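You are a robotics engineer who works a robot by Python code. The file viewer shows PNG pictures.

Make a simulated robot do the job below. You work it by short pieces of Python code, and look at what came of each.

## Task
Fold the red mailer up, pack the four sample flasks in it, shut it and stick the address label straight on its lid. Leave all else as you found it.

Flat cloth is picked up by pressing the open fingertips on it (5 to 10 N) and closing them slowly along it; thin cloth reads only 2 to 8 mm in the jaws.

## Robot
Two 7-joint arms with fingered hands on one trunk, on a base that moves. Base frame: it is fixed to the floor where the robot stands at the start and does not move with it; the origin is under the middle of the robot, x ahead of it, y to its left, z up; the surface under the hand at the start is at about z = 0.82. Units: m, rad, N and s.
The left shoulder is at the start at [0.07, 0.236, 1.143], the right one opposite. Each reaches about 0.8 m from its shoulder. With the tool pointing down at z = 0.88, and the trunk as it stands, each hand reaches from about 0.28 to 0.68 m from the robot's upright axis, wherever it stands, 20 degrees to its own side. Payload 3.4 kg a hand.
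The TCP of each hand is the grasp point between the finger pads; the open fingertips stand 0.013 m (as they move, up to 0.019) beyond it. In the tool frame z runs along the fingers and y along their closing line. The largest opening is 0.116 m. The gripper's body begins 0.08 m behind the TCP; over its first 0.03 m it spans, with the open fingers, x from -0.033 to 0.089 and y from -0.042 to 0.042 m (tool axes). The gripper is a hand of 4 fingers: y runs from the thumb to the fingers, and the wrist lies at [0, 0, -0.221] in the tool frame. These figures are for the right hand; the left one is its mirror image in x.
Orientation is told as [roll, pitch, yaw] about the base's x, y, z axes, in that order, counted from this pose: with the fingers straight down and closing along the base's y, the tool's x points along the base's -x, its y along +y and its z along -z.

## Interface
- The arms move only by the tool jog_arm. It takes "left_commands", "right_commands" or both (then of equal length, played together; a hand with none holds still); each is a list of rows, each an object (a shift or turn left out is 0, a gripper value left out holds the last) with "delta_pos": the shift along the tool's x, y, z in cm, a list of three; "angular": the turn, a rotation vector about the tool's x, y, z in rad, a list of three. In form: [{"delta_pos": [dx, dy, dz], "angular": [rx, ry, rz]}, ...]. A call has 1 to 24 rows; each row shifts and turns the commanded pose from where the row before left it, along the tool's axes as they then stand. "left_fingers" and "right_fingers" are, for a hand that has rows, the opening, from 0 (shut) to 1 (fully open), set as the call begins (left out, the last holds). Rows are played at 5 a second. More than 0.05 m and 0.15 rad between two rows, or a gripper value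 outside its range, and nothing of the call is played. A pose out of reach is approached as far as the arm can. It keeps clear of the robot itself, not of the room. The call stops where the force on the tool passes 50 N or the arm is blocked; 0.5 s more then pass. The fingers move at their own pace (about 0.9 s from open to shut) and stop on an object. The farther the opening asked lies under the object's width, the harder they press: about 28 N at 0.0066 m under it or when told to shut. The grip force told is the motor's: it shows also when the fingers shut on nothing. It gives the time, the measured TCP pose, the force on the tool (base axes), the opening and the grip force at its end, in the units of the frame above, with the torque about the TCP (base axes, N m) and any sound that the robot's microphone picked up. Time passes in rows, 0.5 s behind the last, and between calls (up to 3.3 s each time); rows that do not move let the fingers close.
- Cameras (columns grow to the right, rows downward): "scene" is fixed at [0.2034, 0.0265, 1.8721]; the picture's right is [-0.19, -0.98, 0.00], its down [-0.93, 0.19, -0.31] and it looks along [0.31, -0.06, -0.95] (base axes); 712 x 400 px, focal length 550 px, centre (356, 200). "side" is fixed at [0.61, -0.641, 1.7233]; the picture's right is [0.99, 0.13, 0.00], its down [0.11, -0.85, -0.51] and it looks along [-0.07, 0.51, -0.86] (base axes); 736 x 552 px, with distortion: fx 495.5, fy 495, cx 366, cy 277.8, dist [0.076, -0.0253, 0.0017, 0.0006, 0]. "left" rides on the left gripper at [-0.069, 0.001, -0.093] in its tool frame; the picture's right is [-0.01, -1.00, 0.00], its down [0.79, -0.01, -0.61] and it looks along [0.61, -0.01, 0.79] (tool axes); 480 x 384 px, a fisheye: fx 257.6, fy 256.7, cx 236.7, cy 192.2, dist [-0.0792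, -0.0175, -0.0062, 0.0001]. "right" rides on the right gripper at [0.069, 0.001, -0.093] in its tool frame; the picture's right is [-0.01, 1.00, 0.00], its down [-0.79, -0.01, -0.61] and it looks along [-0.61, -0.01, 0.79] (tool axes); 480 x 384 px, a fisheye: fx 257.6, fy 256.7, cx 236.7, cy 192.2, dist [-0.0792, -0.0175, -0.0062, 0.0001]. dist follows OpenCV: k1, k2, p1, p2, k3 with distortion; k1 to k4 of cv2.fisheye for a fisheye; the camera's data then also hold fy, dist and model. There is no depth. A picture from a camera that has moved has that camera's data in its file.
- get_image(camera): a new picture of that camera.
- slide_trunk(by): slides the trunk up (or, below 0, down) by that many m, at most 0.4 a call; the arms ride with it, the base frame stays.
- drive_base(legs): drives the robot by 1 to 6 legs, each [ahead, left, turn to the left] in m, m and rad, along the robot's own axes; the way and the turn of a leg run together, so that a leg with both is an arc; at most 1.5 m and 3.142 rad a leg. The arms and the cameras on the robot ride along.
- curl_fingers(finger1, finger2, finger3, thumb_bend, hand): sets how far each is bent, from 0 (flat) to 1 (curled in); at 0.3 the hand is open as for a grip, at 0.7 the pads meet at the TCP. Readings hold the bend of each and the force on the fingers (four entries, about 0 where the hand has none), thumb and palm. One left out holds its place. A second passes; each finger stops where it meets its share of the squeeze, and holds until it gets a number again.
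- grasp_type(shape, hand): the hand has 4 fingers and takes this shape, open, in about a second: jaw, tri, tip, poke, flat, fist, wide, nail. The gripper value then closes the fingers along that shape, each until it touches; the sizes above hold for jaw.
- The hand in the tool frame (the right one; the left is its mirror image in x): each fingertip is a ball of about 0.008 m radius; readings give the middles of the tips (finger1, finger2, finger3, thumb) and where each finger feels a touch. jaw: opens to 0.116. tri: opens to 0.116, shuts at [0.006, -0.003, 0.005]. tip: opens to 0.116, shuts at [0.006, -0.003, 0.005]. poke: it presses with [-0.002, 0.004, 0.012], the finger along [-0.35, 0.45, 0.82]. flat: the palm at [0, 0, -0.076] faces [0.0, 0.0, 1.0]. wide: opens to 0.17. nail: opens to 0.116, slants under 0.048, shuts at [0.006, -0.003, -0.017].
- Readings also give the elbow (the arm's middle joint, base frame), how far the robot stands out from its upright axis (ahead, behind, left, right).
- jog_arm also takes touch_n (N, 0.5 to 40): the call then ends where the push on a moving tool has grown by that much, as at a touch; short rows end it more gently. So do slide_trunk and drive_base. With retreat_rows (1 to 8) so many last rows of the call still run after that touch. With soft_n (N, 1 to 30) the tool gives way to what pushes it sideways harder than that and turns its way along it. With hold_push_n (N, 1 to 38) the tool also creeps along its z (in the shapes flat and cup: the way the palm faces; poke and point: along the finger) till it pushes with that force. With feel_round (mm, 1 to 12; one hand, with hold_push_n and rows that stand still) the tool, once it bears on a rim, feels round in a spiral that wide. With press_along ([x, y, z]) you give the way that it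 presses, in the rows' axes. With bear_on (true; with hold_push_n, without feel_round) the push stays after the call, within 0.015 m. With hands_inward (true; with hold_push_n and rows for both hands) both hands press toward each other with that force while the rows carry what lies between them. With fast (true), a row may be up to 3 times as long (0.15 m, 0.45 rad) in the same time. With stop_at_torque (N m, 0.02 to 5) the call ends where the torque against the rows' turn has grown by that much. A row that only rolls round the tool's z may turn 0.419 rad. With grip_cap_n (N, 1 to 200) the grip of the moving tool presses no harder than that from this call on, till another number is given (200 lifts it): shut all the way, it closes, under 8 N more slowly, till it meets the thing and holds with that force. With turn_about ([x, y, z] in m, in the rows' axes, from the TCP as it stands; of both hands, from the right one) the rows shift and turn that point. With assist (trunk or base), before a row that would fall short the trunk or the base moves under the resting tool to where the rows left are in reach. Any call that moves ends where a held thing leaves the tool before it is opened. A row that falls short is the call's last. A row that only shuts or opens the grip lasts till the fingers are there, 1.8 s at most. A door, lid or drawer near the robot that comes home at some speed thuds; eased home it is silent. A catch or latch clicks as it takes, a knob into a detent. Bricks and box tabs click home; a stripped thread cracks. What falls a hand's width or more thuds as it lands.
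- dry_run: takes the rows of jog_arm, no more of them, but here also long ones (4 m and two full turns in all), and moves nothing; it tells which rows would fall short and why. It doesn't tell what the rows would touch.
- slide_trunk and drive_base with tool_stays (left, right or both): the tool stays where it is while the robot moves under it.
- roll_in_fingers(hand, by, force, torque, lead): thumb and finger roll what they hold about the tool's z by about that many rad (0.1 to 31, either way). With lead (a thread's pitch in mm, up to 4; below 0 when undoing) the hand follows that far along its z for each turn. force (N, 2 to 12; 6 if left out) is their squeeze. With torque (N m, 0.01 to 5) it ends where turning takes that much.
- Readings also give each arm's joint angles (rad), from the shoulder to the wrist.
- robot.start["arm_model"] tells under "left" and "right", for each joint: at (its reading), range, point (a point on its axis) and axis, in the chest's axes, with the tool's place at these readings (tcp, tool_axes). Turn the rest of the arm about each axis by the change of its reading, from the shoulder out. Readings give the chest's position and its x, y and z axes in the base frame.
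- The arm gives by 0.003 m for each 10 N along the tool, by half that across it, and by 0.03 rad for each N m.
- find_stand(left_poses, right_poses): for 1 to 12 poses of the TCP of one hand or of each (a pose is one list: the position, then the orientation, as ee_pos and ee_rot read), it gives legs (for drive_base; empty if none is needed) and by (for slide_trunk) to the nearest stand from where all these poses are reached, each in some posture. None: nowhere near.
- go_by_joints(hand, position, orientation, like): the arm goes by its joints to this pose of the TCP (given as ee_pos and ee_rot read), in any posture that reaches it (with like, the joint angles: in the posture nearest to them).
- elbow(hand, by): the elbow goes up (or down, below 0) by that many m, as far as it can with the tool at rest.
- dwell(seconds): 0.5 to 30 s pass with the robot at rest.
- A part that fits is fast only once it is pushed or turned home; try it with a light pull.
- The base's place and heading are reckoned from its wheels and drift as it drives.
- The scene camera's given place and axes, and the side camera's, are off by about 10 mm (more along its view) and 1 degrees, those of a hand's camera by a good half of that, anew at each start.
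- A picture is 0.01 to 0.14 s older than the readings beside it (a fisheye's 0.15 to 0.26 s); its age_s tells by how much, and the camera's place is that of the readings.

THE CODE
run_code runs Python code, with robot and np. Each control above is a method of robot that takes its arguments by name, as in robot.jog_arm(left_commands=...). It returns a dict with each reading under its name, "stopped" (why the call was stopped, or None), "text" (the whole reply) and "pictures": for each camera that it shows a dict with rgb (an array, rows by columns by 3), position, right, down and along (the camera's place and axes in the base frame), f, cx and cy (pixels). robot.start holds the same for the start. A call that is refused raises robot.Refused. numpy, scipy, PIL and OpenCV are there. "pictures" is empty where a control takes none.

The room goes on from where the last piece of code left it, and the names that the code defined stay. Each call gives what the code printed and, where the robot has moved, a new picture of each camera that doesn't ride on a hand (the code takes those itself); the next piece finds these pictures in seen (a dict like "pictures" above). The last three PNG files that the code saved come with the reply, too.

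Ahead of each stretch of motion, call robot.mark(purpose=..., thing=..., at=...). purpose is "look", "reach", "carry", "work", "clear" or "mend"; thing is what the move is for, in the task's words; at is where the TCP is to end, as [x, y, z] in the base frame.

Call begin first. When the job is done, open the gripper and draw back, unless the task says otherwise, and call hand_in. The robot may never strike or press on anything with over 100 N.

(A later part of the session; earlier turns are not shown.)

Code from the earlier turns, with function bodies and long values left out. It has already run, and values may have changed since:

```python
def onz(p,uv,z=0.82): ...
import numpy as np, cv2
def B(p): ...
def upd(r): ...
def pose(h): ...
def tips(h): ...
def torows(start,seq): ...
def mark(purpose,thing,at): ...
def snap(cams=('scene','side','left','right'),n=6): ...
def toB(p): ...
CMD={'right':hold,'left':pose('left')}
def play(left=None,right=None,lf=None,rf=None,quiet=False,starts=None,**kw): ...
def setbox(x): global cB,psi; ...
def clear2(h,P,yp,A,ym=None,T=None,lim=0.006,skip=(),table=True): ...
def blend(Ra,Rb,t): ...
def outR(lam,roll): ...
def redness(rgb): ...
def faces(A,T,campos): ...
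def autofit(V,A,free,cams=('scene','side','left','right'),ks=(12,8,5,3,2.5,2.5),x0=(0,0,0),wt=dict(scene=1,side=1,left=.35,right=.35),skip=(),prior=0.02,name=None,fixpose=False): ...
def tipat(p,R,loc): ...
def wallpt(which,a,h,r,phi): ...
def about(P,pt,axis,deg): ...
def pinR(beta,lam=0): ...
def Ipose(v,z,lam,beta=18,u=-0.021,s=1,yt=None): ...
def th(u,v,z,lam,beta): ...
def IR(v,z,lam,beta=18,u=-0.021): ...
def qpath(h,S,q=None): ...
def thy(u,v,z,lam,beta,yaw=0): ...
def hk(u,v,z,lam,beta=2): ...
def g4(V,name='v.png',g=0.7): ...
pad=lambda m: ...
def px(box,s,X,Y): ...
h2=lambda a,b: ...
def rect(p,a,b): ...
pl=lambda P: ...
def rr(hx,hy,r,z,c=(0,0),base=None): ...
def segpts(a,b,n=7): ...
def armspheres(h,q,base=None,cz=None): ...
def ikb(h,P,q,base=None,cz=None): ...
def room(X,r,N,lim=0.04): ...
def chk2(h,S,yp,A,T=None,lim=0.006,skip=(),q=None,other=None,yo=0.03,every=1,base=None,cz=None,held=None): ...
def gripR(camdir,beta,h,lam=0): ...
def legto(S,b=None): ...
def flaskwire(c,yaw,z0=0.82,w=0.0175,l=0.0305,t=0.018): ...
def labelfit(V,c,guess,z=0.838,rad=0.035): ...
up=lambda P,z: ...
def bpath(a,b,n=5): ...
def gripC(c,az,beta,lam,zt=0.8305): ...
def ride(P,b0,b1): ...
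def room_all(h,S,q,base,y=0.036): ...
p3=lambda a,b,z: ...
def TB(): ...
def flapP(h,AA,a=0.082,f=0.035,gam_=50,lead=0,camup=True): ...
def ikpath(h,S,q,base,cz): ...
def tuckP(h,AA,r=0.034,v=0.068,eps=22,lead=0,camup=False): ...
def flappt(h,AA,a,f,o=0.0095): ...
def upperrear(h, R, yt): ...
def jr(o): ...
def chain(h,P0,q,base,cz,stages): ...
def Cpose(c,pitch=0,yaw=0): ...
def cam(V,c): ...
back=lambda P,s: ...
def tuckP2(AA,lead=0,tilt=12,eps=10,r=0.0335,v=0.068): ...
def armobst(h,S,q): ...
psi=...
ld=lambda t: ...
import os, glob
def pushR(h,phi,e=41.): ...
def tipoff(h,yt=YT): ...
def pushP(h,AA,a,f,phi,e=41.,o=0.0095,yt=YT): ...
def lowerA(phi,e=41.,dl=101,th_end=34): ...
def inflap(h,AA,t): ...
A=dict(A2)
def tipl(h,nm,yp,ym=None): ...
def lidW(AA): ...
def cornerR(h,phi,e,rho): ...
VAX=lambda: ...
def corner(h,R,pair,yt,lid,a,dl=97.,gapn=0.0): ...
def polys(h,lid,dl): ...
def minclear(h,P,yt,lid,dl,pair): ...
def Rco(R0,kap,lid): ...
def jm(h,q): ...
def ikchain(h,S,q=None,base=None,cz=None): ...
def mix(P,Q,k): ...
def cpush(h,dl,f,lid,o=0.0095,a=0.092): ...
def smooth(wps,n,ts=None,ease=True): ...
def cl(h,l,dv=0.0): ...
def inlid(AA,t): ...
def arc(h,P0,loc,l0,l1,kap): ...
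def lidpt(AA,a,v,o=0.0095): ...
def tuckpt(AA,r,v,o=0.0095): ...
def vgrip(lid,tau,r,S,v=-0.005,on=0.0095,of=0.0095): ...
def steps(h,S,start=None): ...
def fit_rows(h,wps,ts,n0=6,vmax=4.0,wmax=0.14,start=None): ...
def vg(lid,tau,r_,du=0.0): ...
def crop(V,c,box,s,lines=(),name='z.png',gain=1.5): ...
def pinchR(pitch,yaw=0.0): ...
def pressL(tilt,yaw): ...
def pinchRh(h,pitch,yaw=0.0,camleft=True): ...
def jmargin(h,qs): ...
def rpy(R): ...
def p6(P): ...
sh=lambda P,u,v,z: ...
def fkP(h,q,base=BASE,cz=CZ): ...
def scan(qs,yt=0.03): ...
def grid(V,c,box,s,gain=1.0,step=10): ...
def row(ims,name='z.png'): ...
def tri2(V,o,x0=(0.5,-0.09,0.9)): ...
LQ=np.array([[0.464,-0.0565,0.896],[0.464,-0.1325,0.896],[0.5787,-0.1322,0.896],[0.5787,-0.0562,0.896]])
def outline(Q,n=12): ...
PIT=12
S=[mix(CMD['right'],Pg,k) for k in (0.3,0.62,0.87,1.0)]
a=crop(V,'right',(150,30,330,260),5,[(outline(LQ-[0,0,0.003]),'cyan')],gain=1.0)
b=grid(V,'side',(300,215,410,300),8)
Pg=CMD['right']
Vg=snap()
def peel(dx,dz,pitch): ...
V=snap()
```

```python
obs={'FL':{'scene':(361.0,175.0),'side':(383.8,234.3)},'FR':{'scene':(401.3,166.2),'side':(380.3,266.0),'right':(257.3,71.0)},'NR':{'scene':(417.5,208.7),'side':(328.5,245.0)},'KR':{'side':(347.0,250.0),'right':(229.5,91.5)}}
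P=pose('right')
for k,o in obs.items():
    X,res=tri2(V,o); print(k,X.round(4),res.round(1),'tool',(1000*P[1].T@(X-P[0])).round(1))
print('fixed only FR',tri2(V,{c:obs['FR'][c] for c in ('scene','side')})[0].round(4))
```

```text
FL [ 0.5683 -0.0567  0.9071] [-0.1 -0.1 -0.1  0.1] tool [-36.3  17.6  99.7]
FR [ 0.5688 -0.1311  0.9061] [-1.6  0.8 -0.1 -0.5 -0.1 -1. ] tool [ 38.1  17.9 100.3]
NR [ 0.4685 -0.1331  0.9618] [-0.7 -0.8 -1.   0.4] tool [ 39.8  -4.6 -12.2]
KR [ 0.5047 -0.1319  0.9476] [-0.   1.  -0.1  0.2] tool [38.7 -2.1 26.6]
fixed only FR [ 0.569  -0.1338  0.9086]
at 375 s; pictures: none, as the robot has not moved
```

```python
setbox(np.array([0.0009,0.0003,-0.0055]))
LIDZ=0.0637; UF=0.0590; VC=-0.001
FAR=np.array([0.0013,0.018,0.100])
def hover(pitch,hgt,du=0,dv=0,dy=0):
    R=pinchRh('right',pitch,psi+dy,False); return (B([UF+du,VC+dv,LIDZ+hgt])-R@FAR,R)
Ph=hover(16,0.007); print(toB(Ph[0]).round(4),Ph[0].round(4))
w1=(np.array([0.492,-0.02,0.966]),mix(CMD['right'],Ph,0.3)[1]); w2=(Ph[0]+[-0.006,-0.045,0.018],mix(CMD['right'],Ph,0.85)[1])
SR=smooth([CMD['right'],w1,w2,Ph],14,[0,0.3,0.76,1]); print(steps('right',SR))
print('far end z',[round(1000*((P[0]+P[1]@FAR)[2]-0.8867)) for P in SR]); print('y',[round((P[0]+P[1]@FAR)[1],3) for P in SR])
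Pl=(B([0.0585,0.0,LIDZ+0.013+0.040]),pressL(0,psi)); YP=0.025
SLp=[CMD['left']]*4+smooth([CMD['left'],Pl],10)
chk2('right',SR,0.008,A,lim=0.015,other=SLp,yo=YP,every=3); chk2('left',SLp,YP,A,lim=0.015,every=4)
print(robot.dry_run(right_commands=torows(CMD['right'],SR),left_commands=torows(CMD['left'],SLp))['text'])
```

```text
box [0.5607 0.1624 0.823 ] 0.029
[-0.0322  0.0003  0.1156] [0.5286 0.1617 0.9386]
(np.float64(2.98), np.float64(0.005))
far end z [21, 24, 27, 30, 33, 34, 34, 32, 29, 24, 19, 15, 10, 7]
y [np.float64(-0.086), np.float64(-0.074), np.float64(-0.058), np.float64(-0.038), np.float64(-0.015), np.float64(0.013), np.float64(0.042), np.float64(0.071), np.float64(0.097), np.float64(0.118), np.float64(0.135), np.float64(0.147), np.float64(0.156), np.float64(0.163)]
0 [ 0.48  -0.085  0.956] e0 j [ 2.38 -0.85 -1.43 -1.33] el [ 0.24 -0.37  1.13] |  |   | f3p/f3t:289
3 [ 0.489 -0.037  0.964] e0 j [ 2.34 -0.8  -1.52 -1.45] el [ 0.26 -0.34  1.1 ] |  |   | f3p/f3t:244
6 [0.506 0.042 0.967] e0 j [ 2.17 -0.75 -1.6  -1.56] el [ 0.29 -0.27  1.06] |  |   | f3p/f3t:152
9 [0.523 0.117 0.956] e0 j [ 1.91 -0.74 -1.6  -1.59] el [ 0.31 -0.19  1.04] |  |   | f3d/f3t:74
12 [0.528 0.155 0.942] e0 j [ 1.73 -0.74 -1.57 -1.56] el [ 0.31 -0.15  1.03] |  |   | f3d/tht:52
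13 [0.529 0.162 0.939] e0 j [ 1.7  -0.74 -1.56 -1.55] el [ 0.31 -0.15  1.03] |  |   | f2d/f3t:49
0 [0.662 0.235 0.994] e0 j [ 1.2  -1.62  1.48 -0.78] el [0.42 0.42 1.24] |  |  
4 [0.66  0.23  0.991] e0 j [ 1.21 -1.62  1.48 -0.76] el [0.42 0.42 1.24] |  |  
8 [0.641 0.199 0.967] e0 j [ 1.27 -1.65  1.44 -0.67] el [0.43 0.41 1.23] |  |  
12 [0.622 0.168 0.943] e0 j [ 1.29 -1.69  1.4  -0.58] el [0.43 0.4  1.22] |  |  
13 [0.619 0.164 0.94 ] e0 j [ 1.3  -1.69  1.4  -0.57] el [0.43 0.39 1.22] |  |  
every row is in reach
left fingertips at the last pose, as now bent (base frame): [[0.635, 0.22, 0.934], [0.597, 0.219, 0.935], [0.601, 0.107, 0.935], [0.638, 0.108, 0.934]]
right fingertips at the last pose, as now bent (base frame): [[0.532, 0.144, 0.935], [0.53, 0.182, 0.934], [0.534, 0.182, 0.945], [0.536, 0.144, 0.945]]
at 375 s; pictures: scene, side
```

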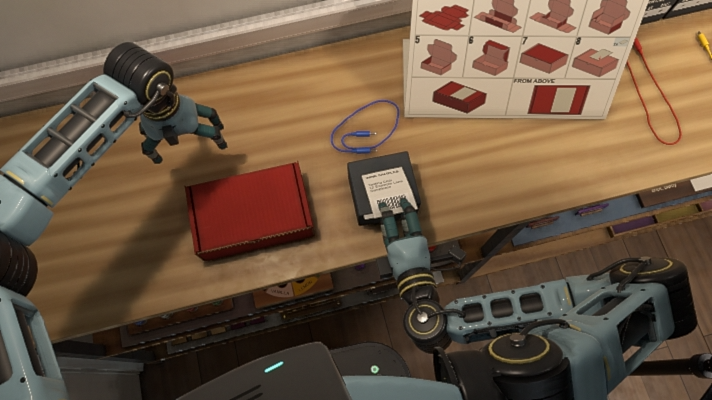

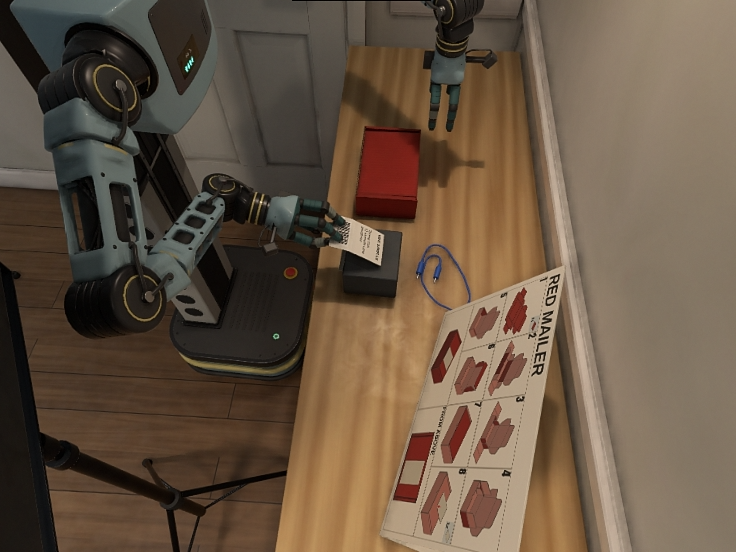

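```python
Ph=hover(16,0.009); w2=(Ph[0]+[-0.006,-0.045,0.016],mix(CMD['right'],Ph,0.85)[1])
SR=smooth([CMD['right'],w1,w2,Ph],14,[0,0.3,0.76,1])
mark('carry','address label',Ph[0])
r=play(right=SR,left=SLp,lf=(2*YP-0.016)/0.17)
V=snap(); g4(V)
row([grid(V,'scene',(175,130,325,280),6),grid(V,'side',(335,110,445,230),8)])
```

```text
14 rows
t 378.7 stopped None base [0.0986, 0.0973, -0.003] chest [0.0992, 0.0968, 1.2638]
  left pos [0.6171, 0.1637, 0.9394] rot [-0.001, -0.002, 0.033] F [-0.1, 0.2, 0.3] M [0.0, 0.0, 0.01] gap 0.0342 gf 0.0 ff [0.0, 0.0, 0.1, 0.0, 0.0, 0.0]
     q [1.4, 0.346, -1.644, 1.33, -1.7, 1.401, -0.541] elbow [0.4278, 0.3977, 1.2168]
  right pos [0.5266, 0.1633, 0.9415] rot [-1.29, 0.0, 1.596] F [0.2, 0.0, 0.2] M [-0.01, 0.01, -0.02] gap 0.0 gf 12.2 ff [10.9, 9.2, 9.1, 0.0, 11.5, 0.0]
     q [0.545, 0.129, -1.599, 1.719, -0.754, -1.58, -1.571] elbow [0.3079, -0.1449, 1.024]
  > right_touch: [[0.0184, -0.0017, 0.0043], [-0.0186, 0.0, 0.0032], [-0.0194, -0.0012, 0.0041], [0.0192, -0.0016, 0.0036]]
  > left joints allow a turn about the tool's z of: [2.443, -3.491]
  > right joints allow a turn about the tool's z of: [4.887, -2.443]
at 379 s; pictures: scene, side, v.png, z.png
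```

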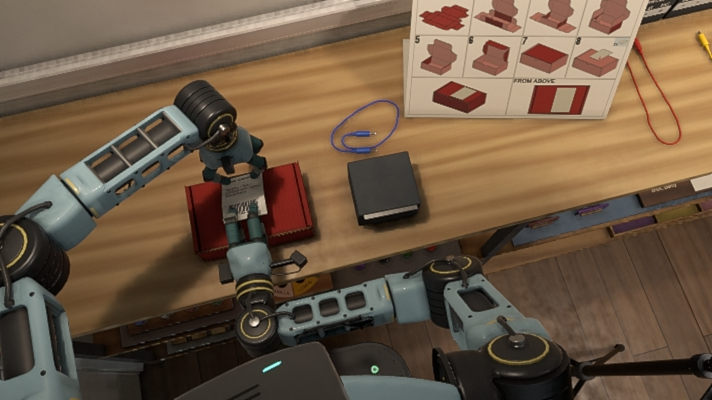

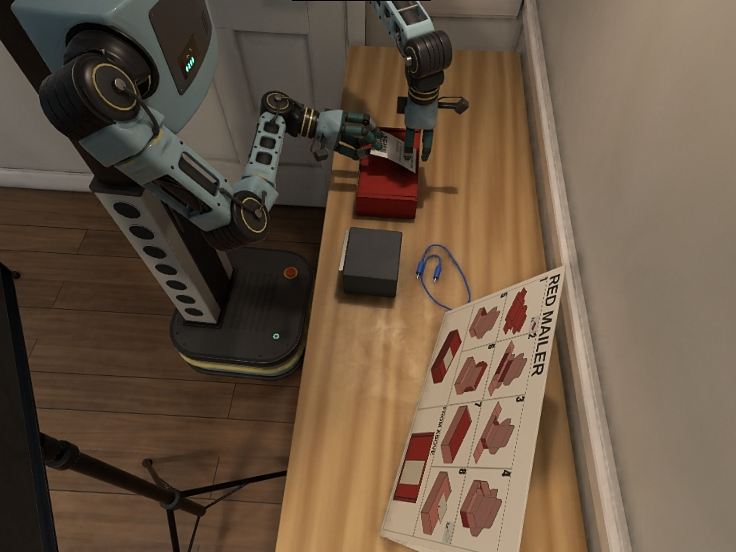

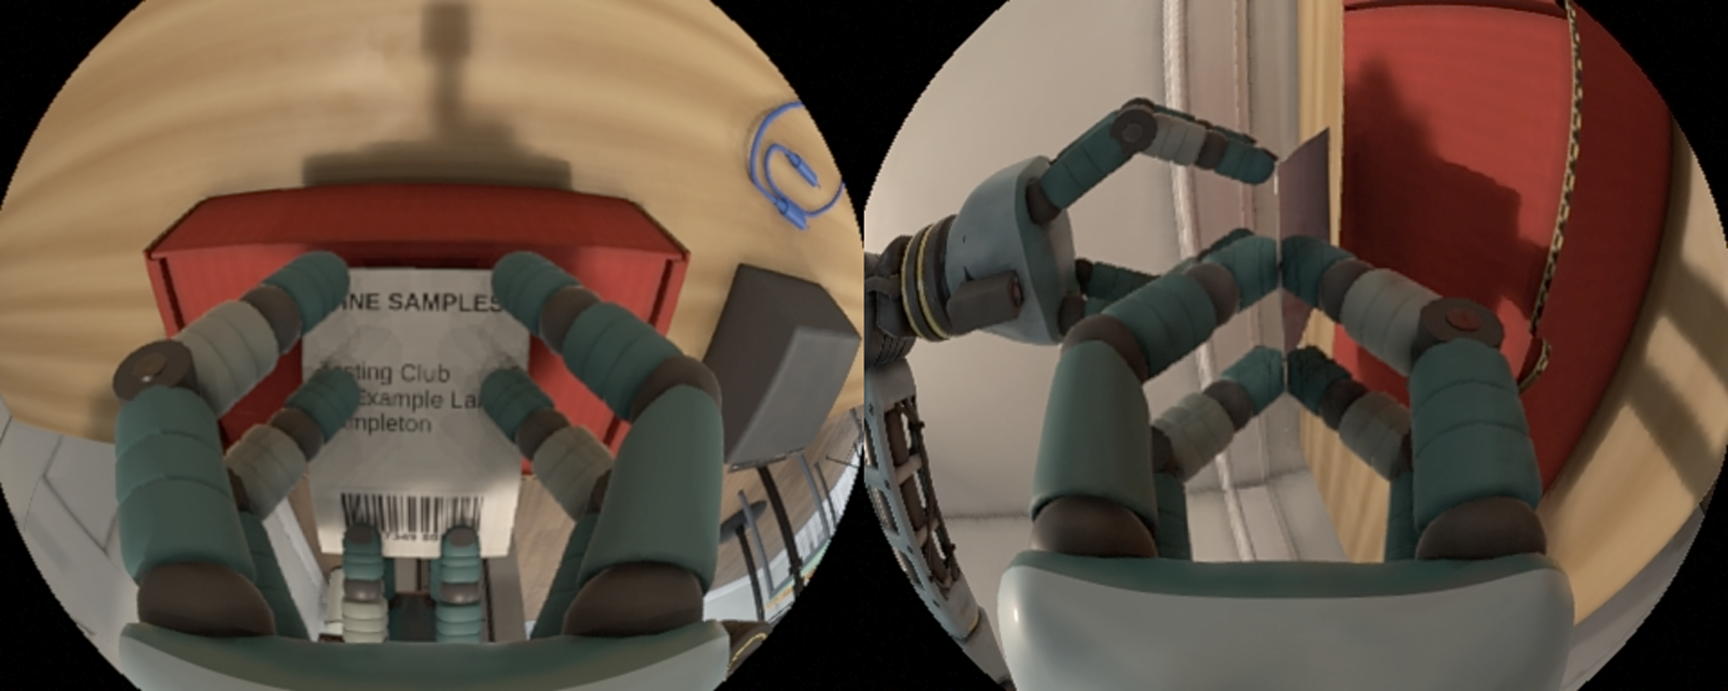

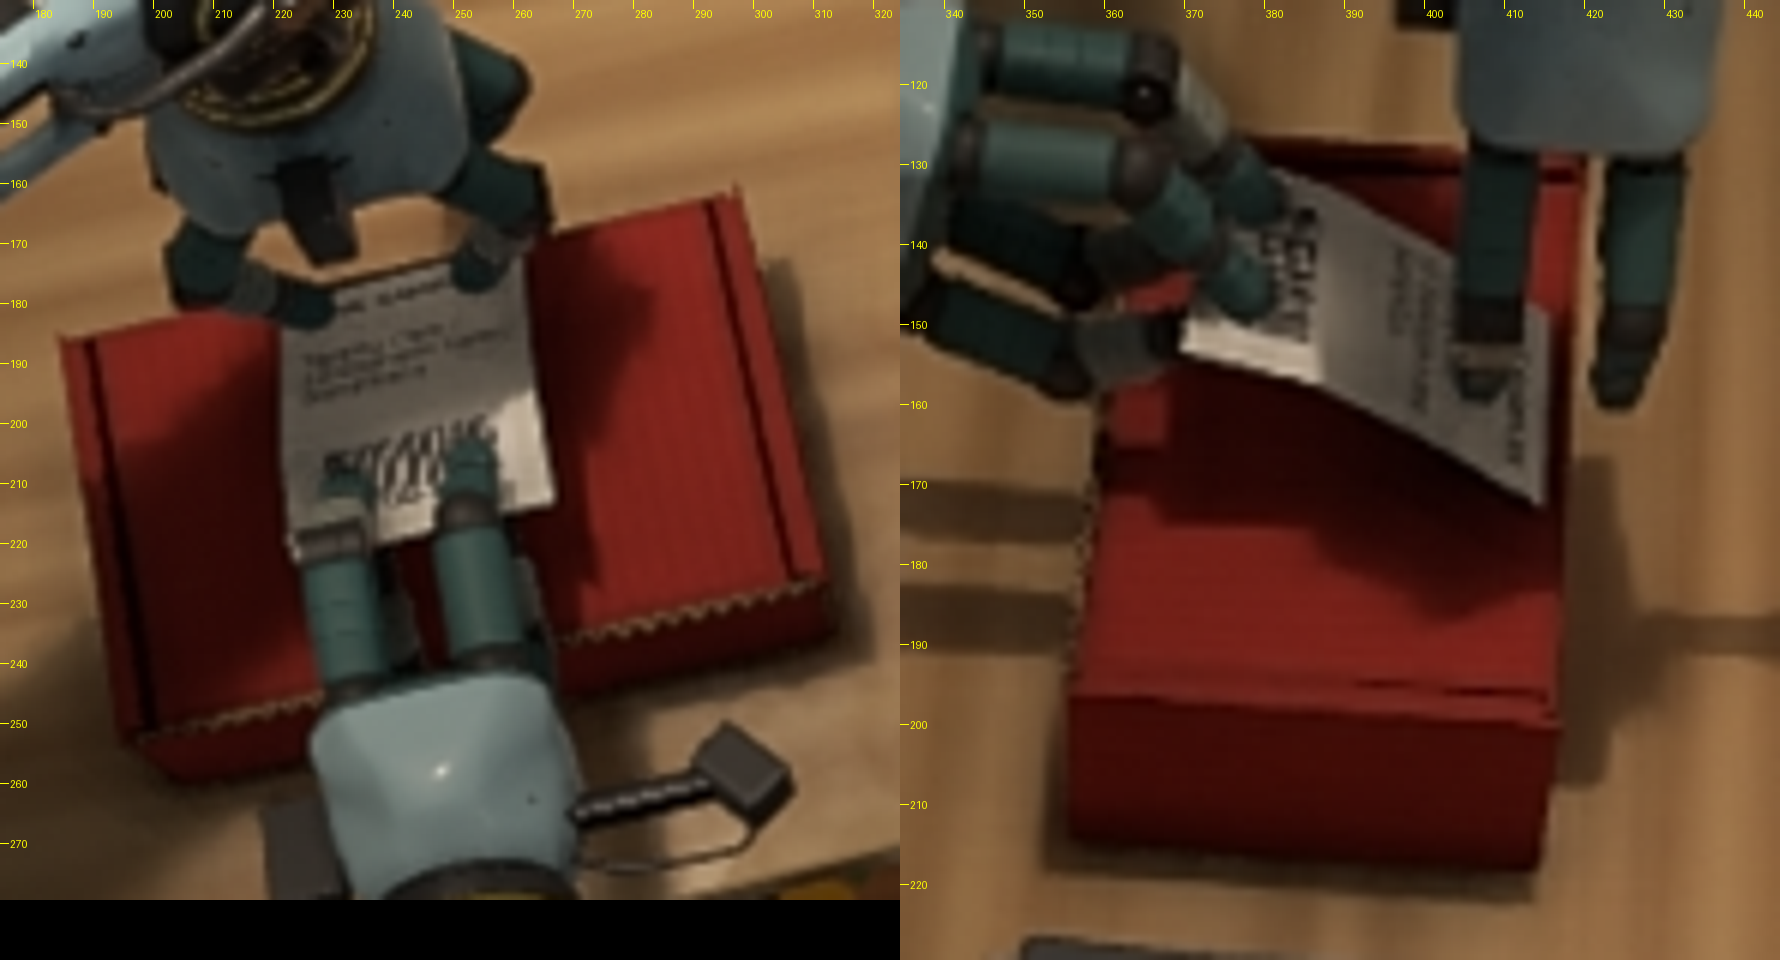

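```python
P=pose('right'); print('far edge by arm',(1000*toB(P[0]+P[1]@FAR)).round(1))
def labelwire(P):
    pts=[(-0.0015,-0.012),(-0.0015,0.0265),(0.018,0.100)]
    L=[[0.0013-0.038,y_,z_] for y_,z_ in pts]+[[0.0013+0.038,y_,z_] for y_,z_ in pts[::-1]]
    return outline(np.array(L)@P[1].T+P[0])
lidw=outline(np.array([B([0.067,0.097,0.064]),B([0.067,-0.097,0.064]),B([-0.064,-0.097,0.063]),B([-0.064,0.097,0.063])]),20)
Ls=[(labelwire(P),'cyan'),(lidw,'yellow')]
row([crop(V,'left',(70,110,400,330),3,Ls,gain=1.3),crop(V,'right',(200,0,410,230),3,Ls,gain=1.3)])
row([crop(V,'scene',(175,150,325,270),6,Ls,gain=1.5),crop(V,'side',(345,115,435,215),8,Ls,gain=1.5)],'z2.png')
X,res=tri2(V,{'side':(414.6,172.4),'right':(258.0,70.2)},x0=B([0.06,-0.04,0.07])); print('far right corner',(1000*toB(X)).round(1),res.round(1))
```

```text
far edge by arm [57.   0.3 73.5]
far right corner [ 57.9 -37.1  72.5] [-0.   0.2 -0.1  0.1]
at 379 s; pictures: z.png, z2.png
```

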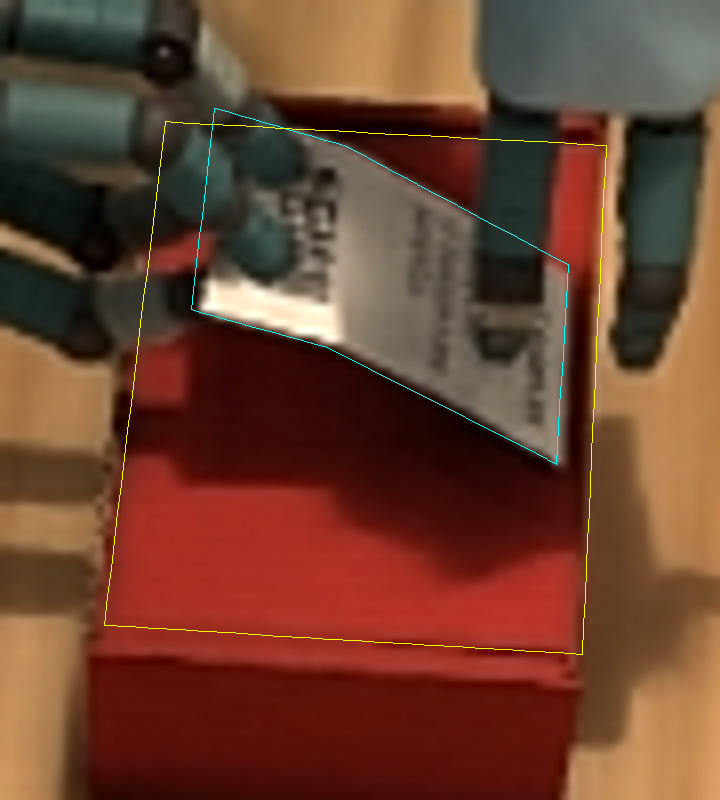

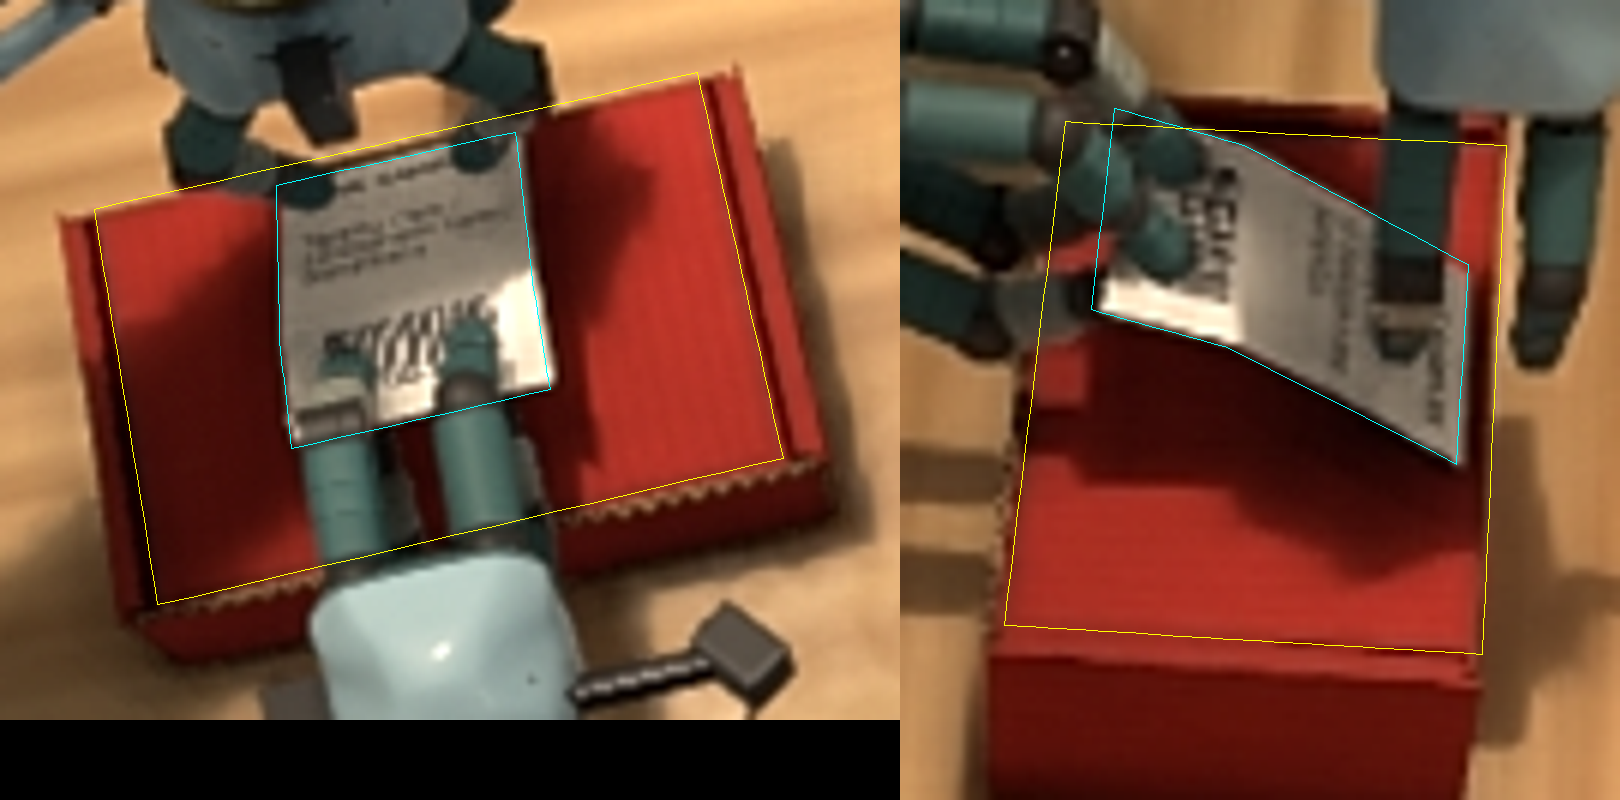

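```python
a=crop(V,'left',(70,110,400,330),3,Ls,gain=1.3); b=crop(V,'right',(200,0,410,230),3,Ls,gain=1.3); row([a,b],'z2.png'); os.remove('z.png')
# far edge of the label and back edge of the lid in the left camera
im=V['left']['rgb'].astype(float); g=im[...,1]
xs=np.arange(198,270); ys=[]
for x_ in xs:
    col=g[140:158,x_]; lo,hi=col[:3].mean(),col[-3:].mean(); i=np.argmax(col>(lo+hi)/2); ys.append(140+i-1+((lo+hi)/2-col[i-1])/(col[i]-col[i-1]))
E=np.array([toB(onz(cam(V,'left'),(x_,y_),0.823+0.0725)) for x_,y_ in zip(xs,ys)]); c=np.polyfit(E[:,1],E[:,0],1); print('label far edge: slope deg',np.degrees(c[0]).round(2),'u',(1000*c[1]).round(1))
x,T,A2=autofit(V,A,[],cams=('left',),name='c_.png'); os.remove('c_.png'); os.remove('h_c_.png')
```

```text
label far edge: slope deg 0.42 u 59.0
pose [-0.     -0.0005 -0.0002] {} n 152 med 0.19
at 379 s; pictures: z2.png
```

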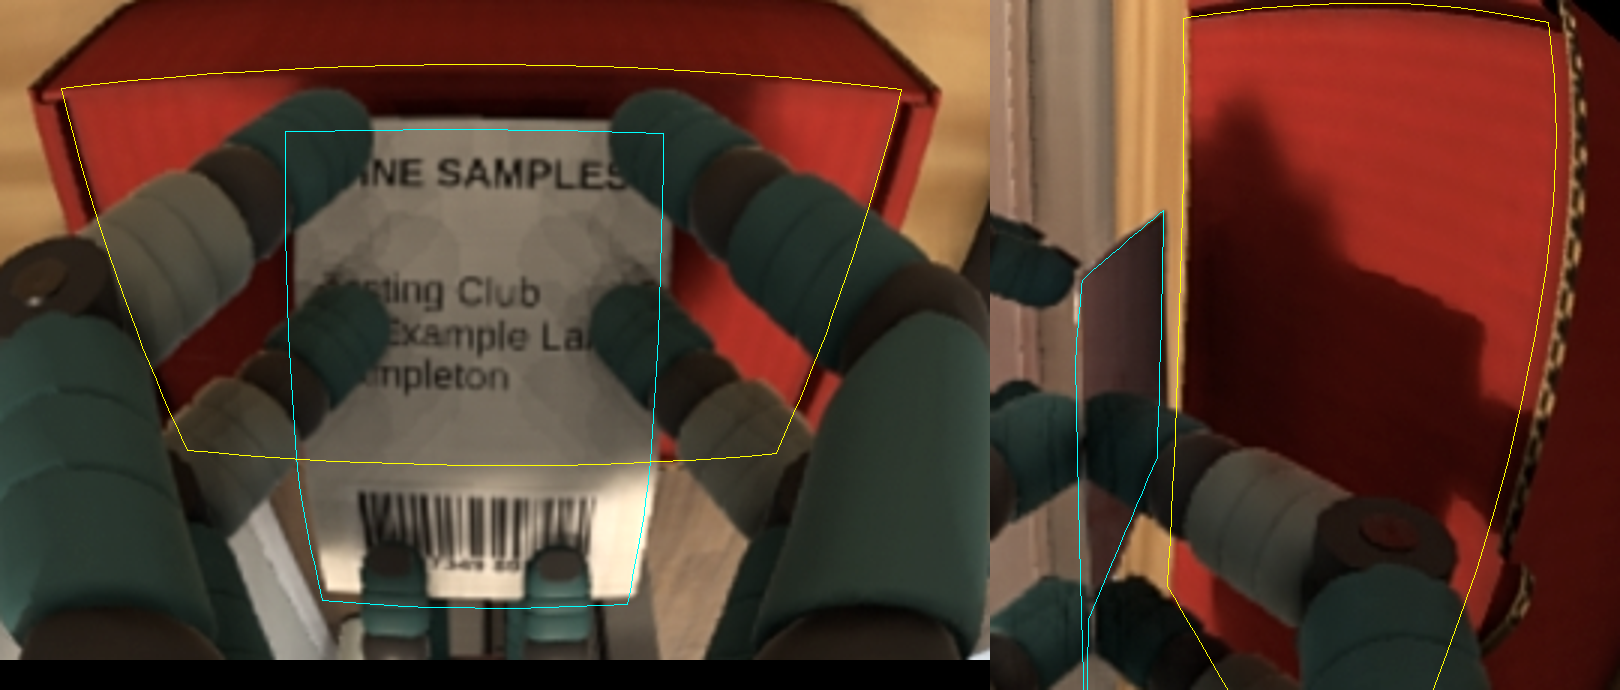

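```python
KINK=np.array([0.0013,-0.0015,0.0265])
def laid(pitch,hk,span=None,du=-0.0003):
    R=pinchRh('right',pitch,psi+0.003,False); span=span or np.sqrt(0.076**2-hk**2)
    return (B([UF+du-span,VC,LIDZ+hk])-R@KINK,R)
k0=toB(CMD['right'][0]+CMD['right'][1]@KINK); print('kink now',(1000*k0).round(1),'h',k0[2]-LIDZ)
hk0=k0[2]-LIDZ-0.009
S=[up(CMD['right'],-0.004),up(CMD['right'],-0.0085),laid(18,hk0-0.005),laid(21,hk0-0.011),laid(24,hk0-0.017),laid(26,0.019,0.0730),laid(27,0.0162,0.0732)]
for P in S: print((1000*toB(P[0])).round(1),clear2('right',P,0.008,A,lim=0.012),'|',clear2('right',P,0.012,A,lim=0.012))
print(steps('right',S)); print(robot.dry_run(right_commands=torows(CMD['right'],S))['text'])
mark('carry','address label',S[-1][0])
r=play(right=S)
V=snap(); g4(V)
row([grid(V,'scene',(175,150,325,270),6,1.5),grid(V,'side',(345,115,435,215),8,1.5)],'z2.png')
```

```text
kink now [ -6.3  -1.  111.7] h 0.04800394872334665
[-32.2   0.3 113.6]  | 
[-32.2   0.3 109.1] f1p-front:12 f2p-front:12 | f1d-front:11 f1p-front:10 f2d-front:11 f2p-front:10
[-34.9   0.2 104.5] f1d-front:11 f1p-front:11 f2d-front:11 f2p-front:11 | f1d-front:9 f1p-front:10 f2d-front:9 f2p-front:10 f1d-lid:11 f2d-lid:11 f1d-tuck:11 f2d-tuck:11
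[-37.2   0.2  99.8] f1d-front:9 f1p-front:11 f2d-front:9 f2p-front:11 f1d-lid:11 f2d-lid:11 f1d-tuck:11 f2d-tuck:11 | f1d-front:7 f1p-front:11 f2d-front:7 f2p-front:11 f1d-lid:9 f2d-lid:9 f1d-tuck:9 f2d-tuck:9
[-38.9   0.2  95.1] f1d-front:7 f1p-front:12 f2d-front:7 f1d-lid:9 f2d-lid:9 f1d-tuck:9 f2d-tuck:9 | f1d-front:5 f2d-front:5 f1d-lid:6 f1t-lid:11 f2d-lid:6 f2t-lid:11 f1d-tuck:6 f2d-tuck:6
[-38.8   0.2  93. ] f1d-front:6 f2d-front:6 f1d-lid:8 f2d-lid:8 f1d-tuck:8 f2d-tuck:8 | f1d-front:4 f2d-front:4 f1d-lid:5 f1t-lid:9 f2d-lid:5 f2t-lid:9 f1d-tuck:5 f2d-tuck:5
[-38.8   0.2  90.6] f1d-front:4 f1p-front:12 f2d-front:4 f2p-front:12 f1d-lid:6 f1t-lid:10 f2d-lid:6 f2t-lid:10 f1d-tuck:6 f2d-tuck:6 | f1d-front:2 f2d-front:2 f1d-lid:3 f1t-lid:6 f2d-lid:3 f2t-lid:6 f1d-tuck:3 f2d-tuck:3
(np.float64(0.54), np.float64(0.052))
every row is in reach
right fingertips at the last pose, as now bent (base frame): [[0.525, 0.144, 0.909], [0.524, 0.182, 0.909], [0.529, 0.182, 0.918], [0.53, 0.144, 0.919]]
7 rows
t 380.5 stopped None base [0.0986, 0.0973, -0.003] chest [0.0988, 0.0967, 1.2643]
  right pos [0.5228, 0.1629, 0.9138] rot [-1.099, 0.001, 1.607] F [0.4, 0.2, -0.2] M [0.0, 0.02, -0.01] gap 0.0001 gf 12.6 ff [11.7, 9.1, 9.1, 0.1, 12.0, 0.0]
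     q [0.534, 0.136, -1.545, 1.744, -0.562, -1.557, -1.628] elbow [0.3065, -0.1471, 1.0262]
  > right_touch: [[0.0191, -0.0018, 0.0034], [-0.0197, 0.0004, 0.0037], [-0.0194, -0.0012, 0.0047], [0.0189, -0.0019, 0.0036]]
  > right joints allow a turn about the tool's z of: [3.665, -2.443]
at 381 s; pictures: scene, side, v.png, z2.png
```

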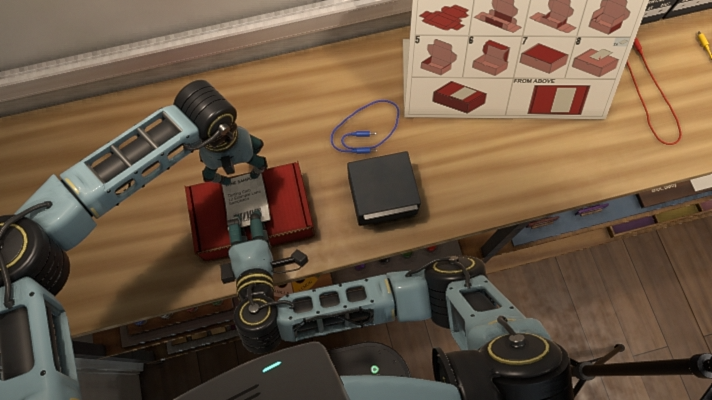

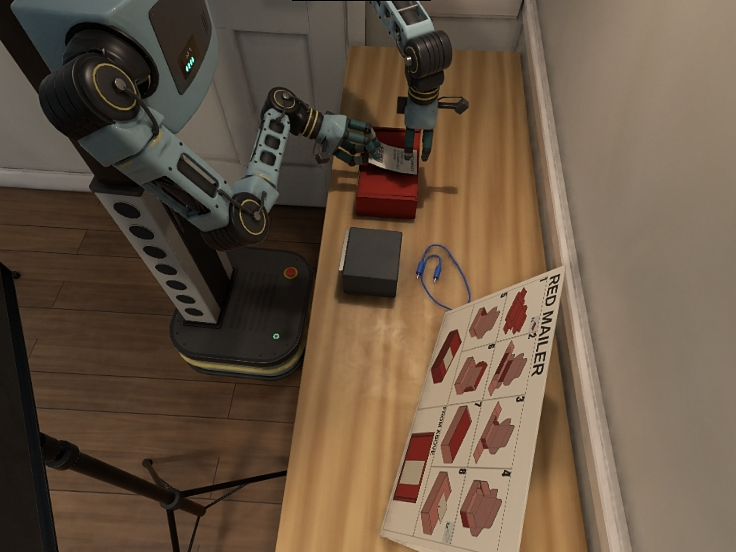

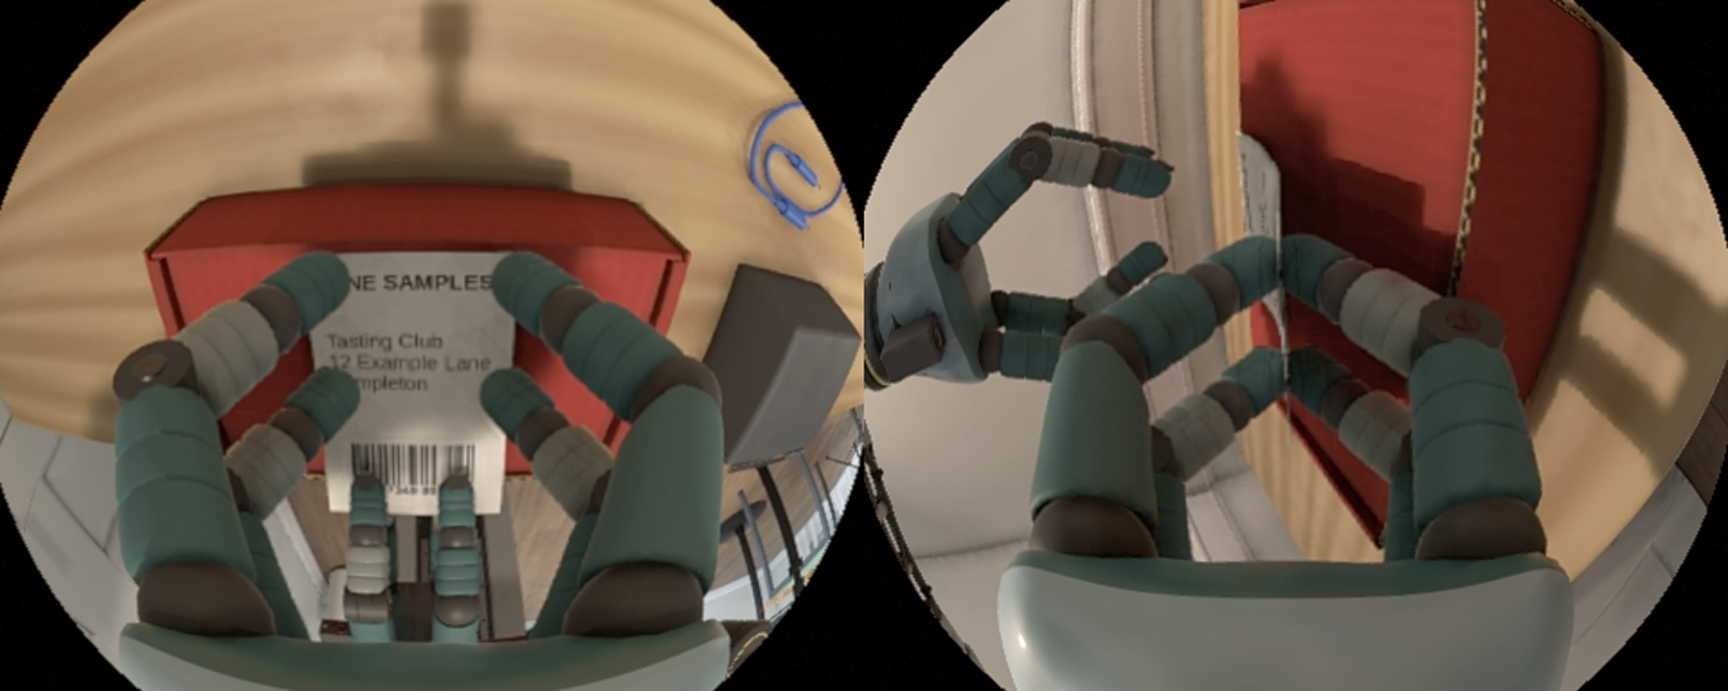

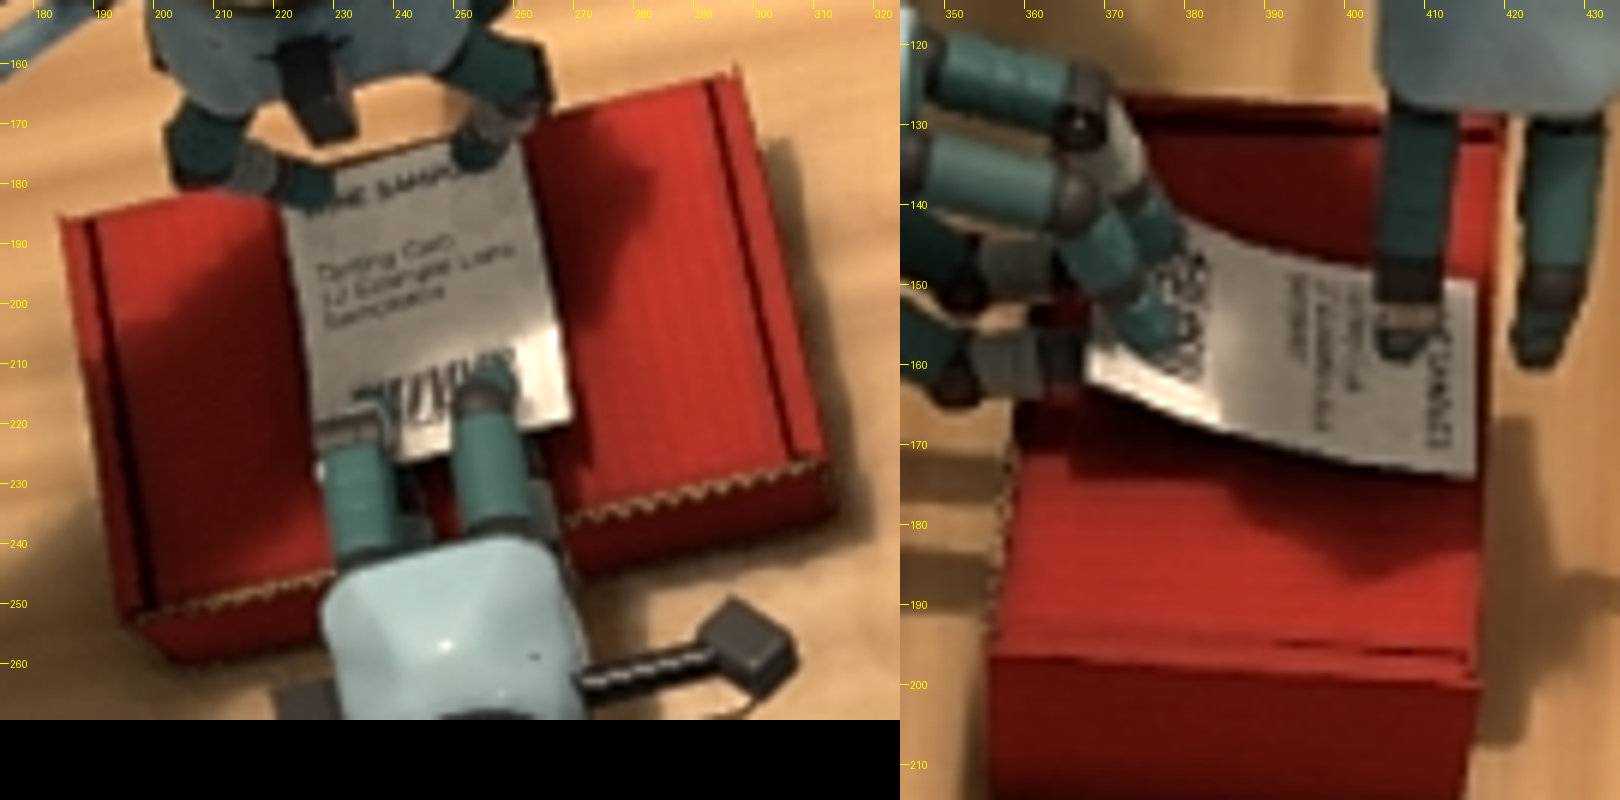

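```python
def far_edge(V,y0=132,y1=150,z=0.823+0.0642,xs=np.arange(198,270)):
    g=V['left']['rgb'].astype(float)[...,1]; ys=[]
    for x_ in xs:
        col=g[y0:y1,x_]; lo,hi=col[:3].mean(),col[-3:].mean(); i=np.argmax(col>(lo+hi)/2); ys.append(y0+i-1+((lo+hi)/2-col[i-1])/(col[i]-col[i-1]))
    E=np.array([toB(onz(cam(V,'left'),(x_,y_),z)) for x_,y_ in zip(xs,ys)]); c=np.polyfit(E[:,1],E[:,0],1); print('far edge: slope deg',np.degrees(c[0]).round(2),'u',(1000*c[1]).round(1)); return c
far_edge(V,132,148)
for uv in ((416.0,174.2),(416.0,149.6)): print('side',(1000*toB(onz(cam(V,'side'),uv,0.8872))).round(1))
for uv in ((417.0,174.0),(417.6,174.2),(418.3,160)): print('lid back edge, side',(1000*toB(onz(cam(V,'side'),uv,0.8872))).round(1))
P=pose('right'); print('kink',(1000*toB(P[0]+P[1]@KINK)).round(1))
a=grid(V,'left',(150,110,320,200),6,1.4); b=grid(V,'side',(400,140,430,185),14,1.8); row([a,b],'z2.png')
```

```text
far edge: slope deg -0.54 u 61.3
side [ 61.8 -33.8  64.2]
side [59.  41.4 64.2]
lid back edge, side [ 64.  -33.   64.2]
lid back edge, side [ 65.3 -33.5  64.2]
lid back edge, side [65.4  9.4 64.2]
kink [-13.6   0.5  80.1]
at 381 s; pictures: z2.png
```

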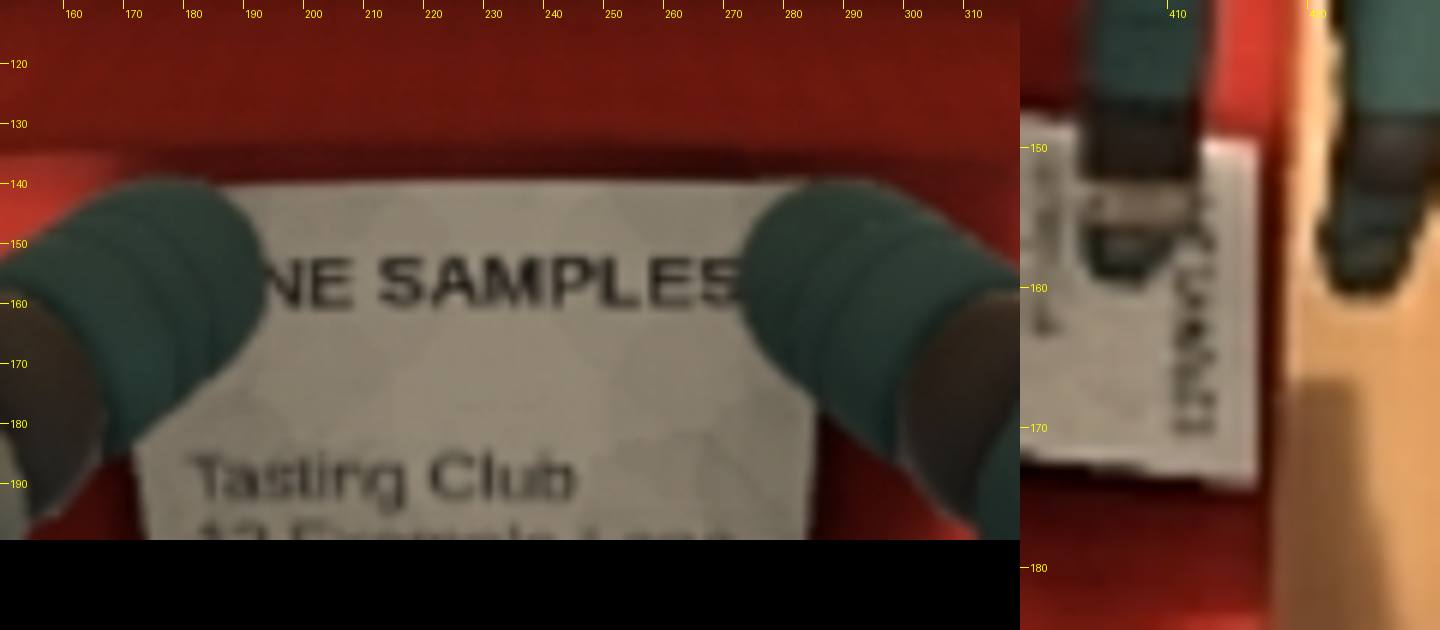

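```python
Pr=about(sh(CMD['right'],-0.0022,-0.0005,0),(0,0,0.07),(0,0,1),-0.4)
Pl0=CMD['left']; zl=lambda hgt,du=0.001:(B([0.0585+du,0.0,LIDZ+0.013+hgt]),Pl0[1])
mark('work','address label',zl(0)[0])
r=play(right=[mix(CMD['right'],Pr,0.6),Pr,Pr,Pr],left=[zl(0.032),zl(0.021),zl(0.012),zl(0.007)])
V=snap(); c=far_edge(V,150,172,xs=np.arange(205,262)) if False else None
g4(V)
```

```text
4 rows
t 381.7 stopped None base [0.0986, 0.0973, -0.003] chest [0.0989, 0.0967, 1.2643]
  left pos [0.6182, 0.164, 0.906] rot [-0.001, 0.0, 0.033] F [-1.0, 0.1, -0.1] M [-0.03, -0.03, -0.02] gap 0.0342 gf 0.1 ff [0.0, 0.1, 0.1, 0.0, 0.1, 0.0]
     q [1.346, 0.323, -1.672, 1.272, -1.731, 1.342, -0.564] elbow [0.4261, 0.3921, 1.2]
  right pos [0.5208, 0.1623, 0.9139] rot [-1.098, 0.002, 1.599] F [0.6, 0.4, -0.7] M [0.03, 0.02, 0.05] gap 0.0001 gf 11.8 ff [11.6, 9.1, 9.1, 0.1, 12.1, 0.0]
     q [0.529, 0.133, -1.545, 1.742, -0.565, -1.567, -1.627] elbow [0.306, -0.1475, 1.0252]
  > right_touch: [[0.0189, -0.0021, 0.0038], [-0.019, -0.0002, 0.0041], [-0.0189, -0.0013, 0.004], [0.0192, -0.0021, 0.0042]]
  > left joints allow a turn about the tool's z of: [2.443, -3.665]
  > right joints allow a turn about the tool's z of: [3.665, -2.443]
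at 382 s; pictures: scene, side, v.png
```

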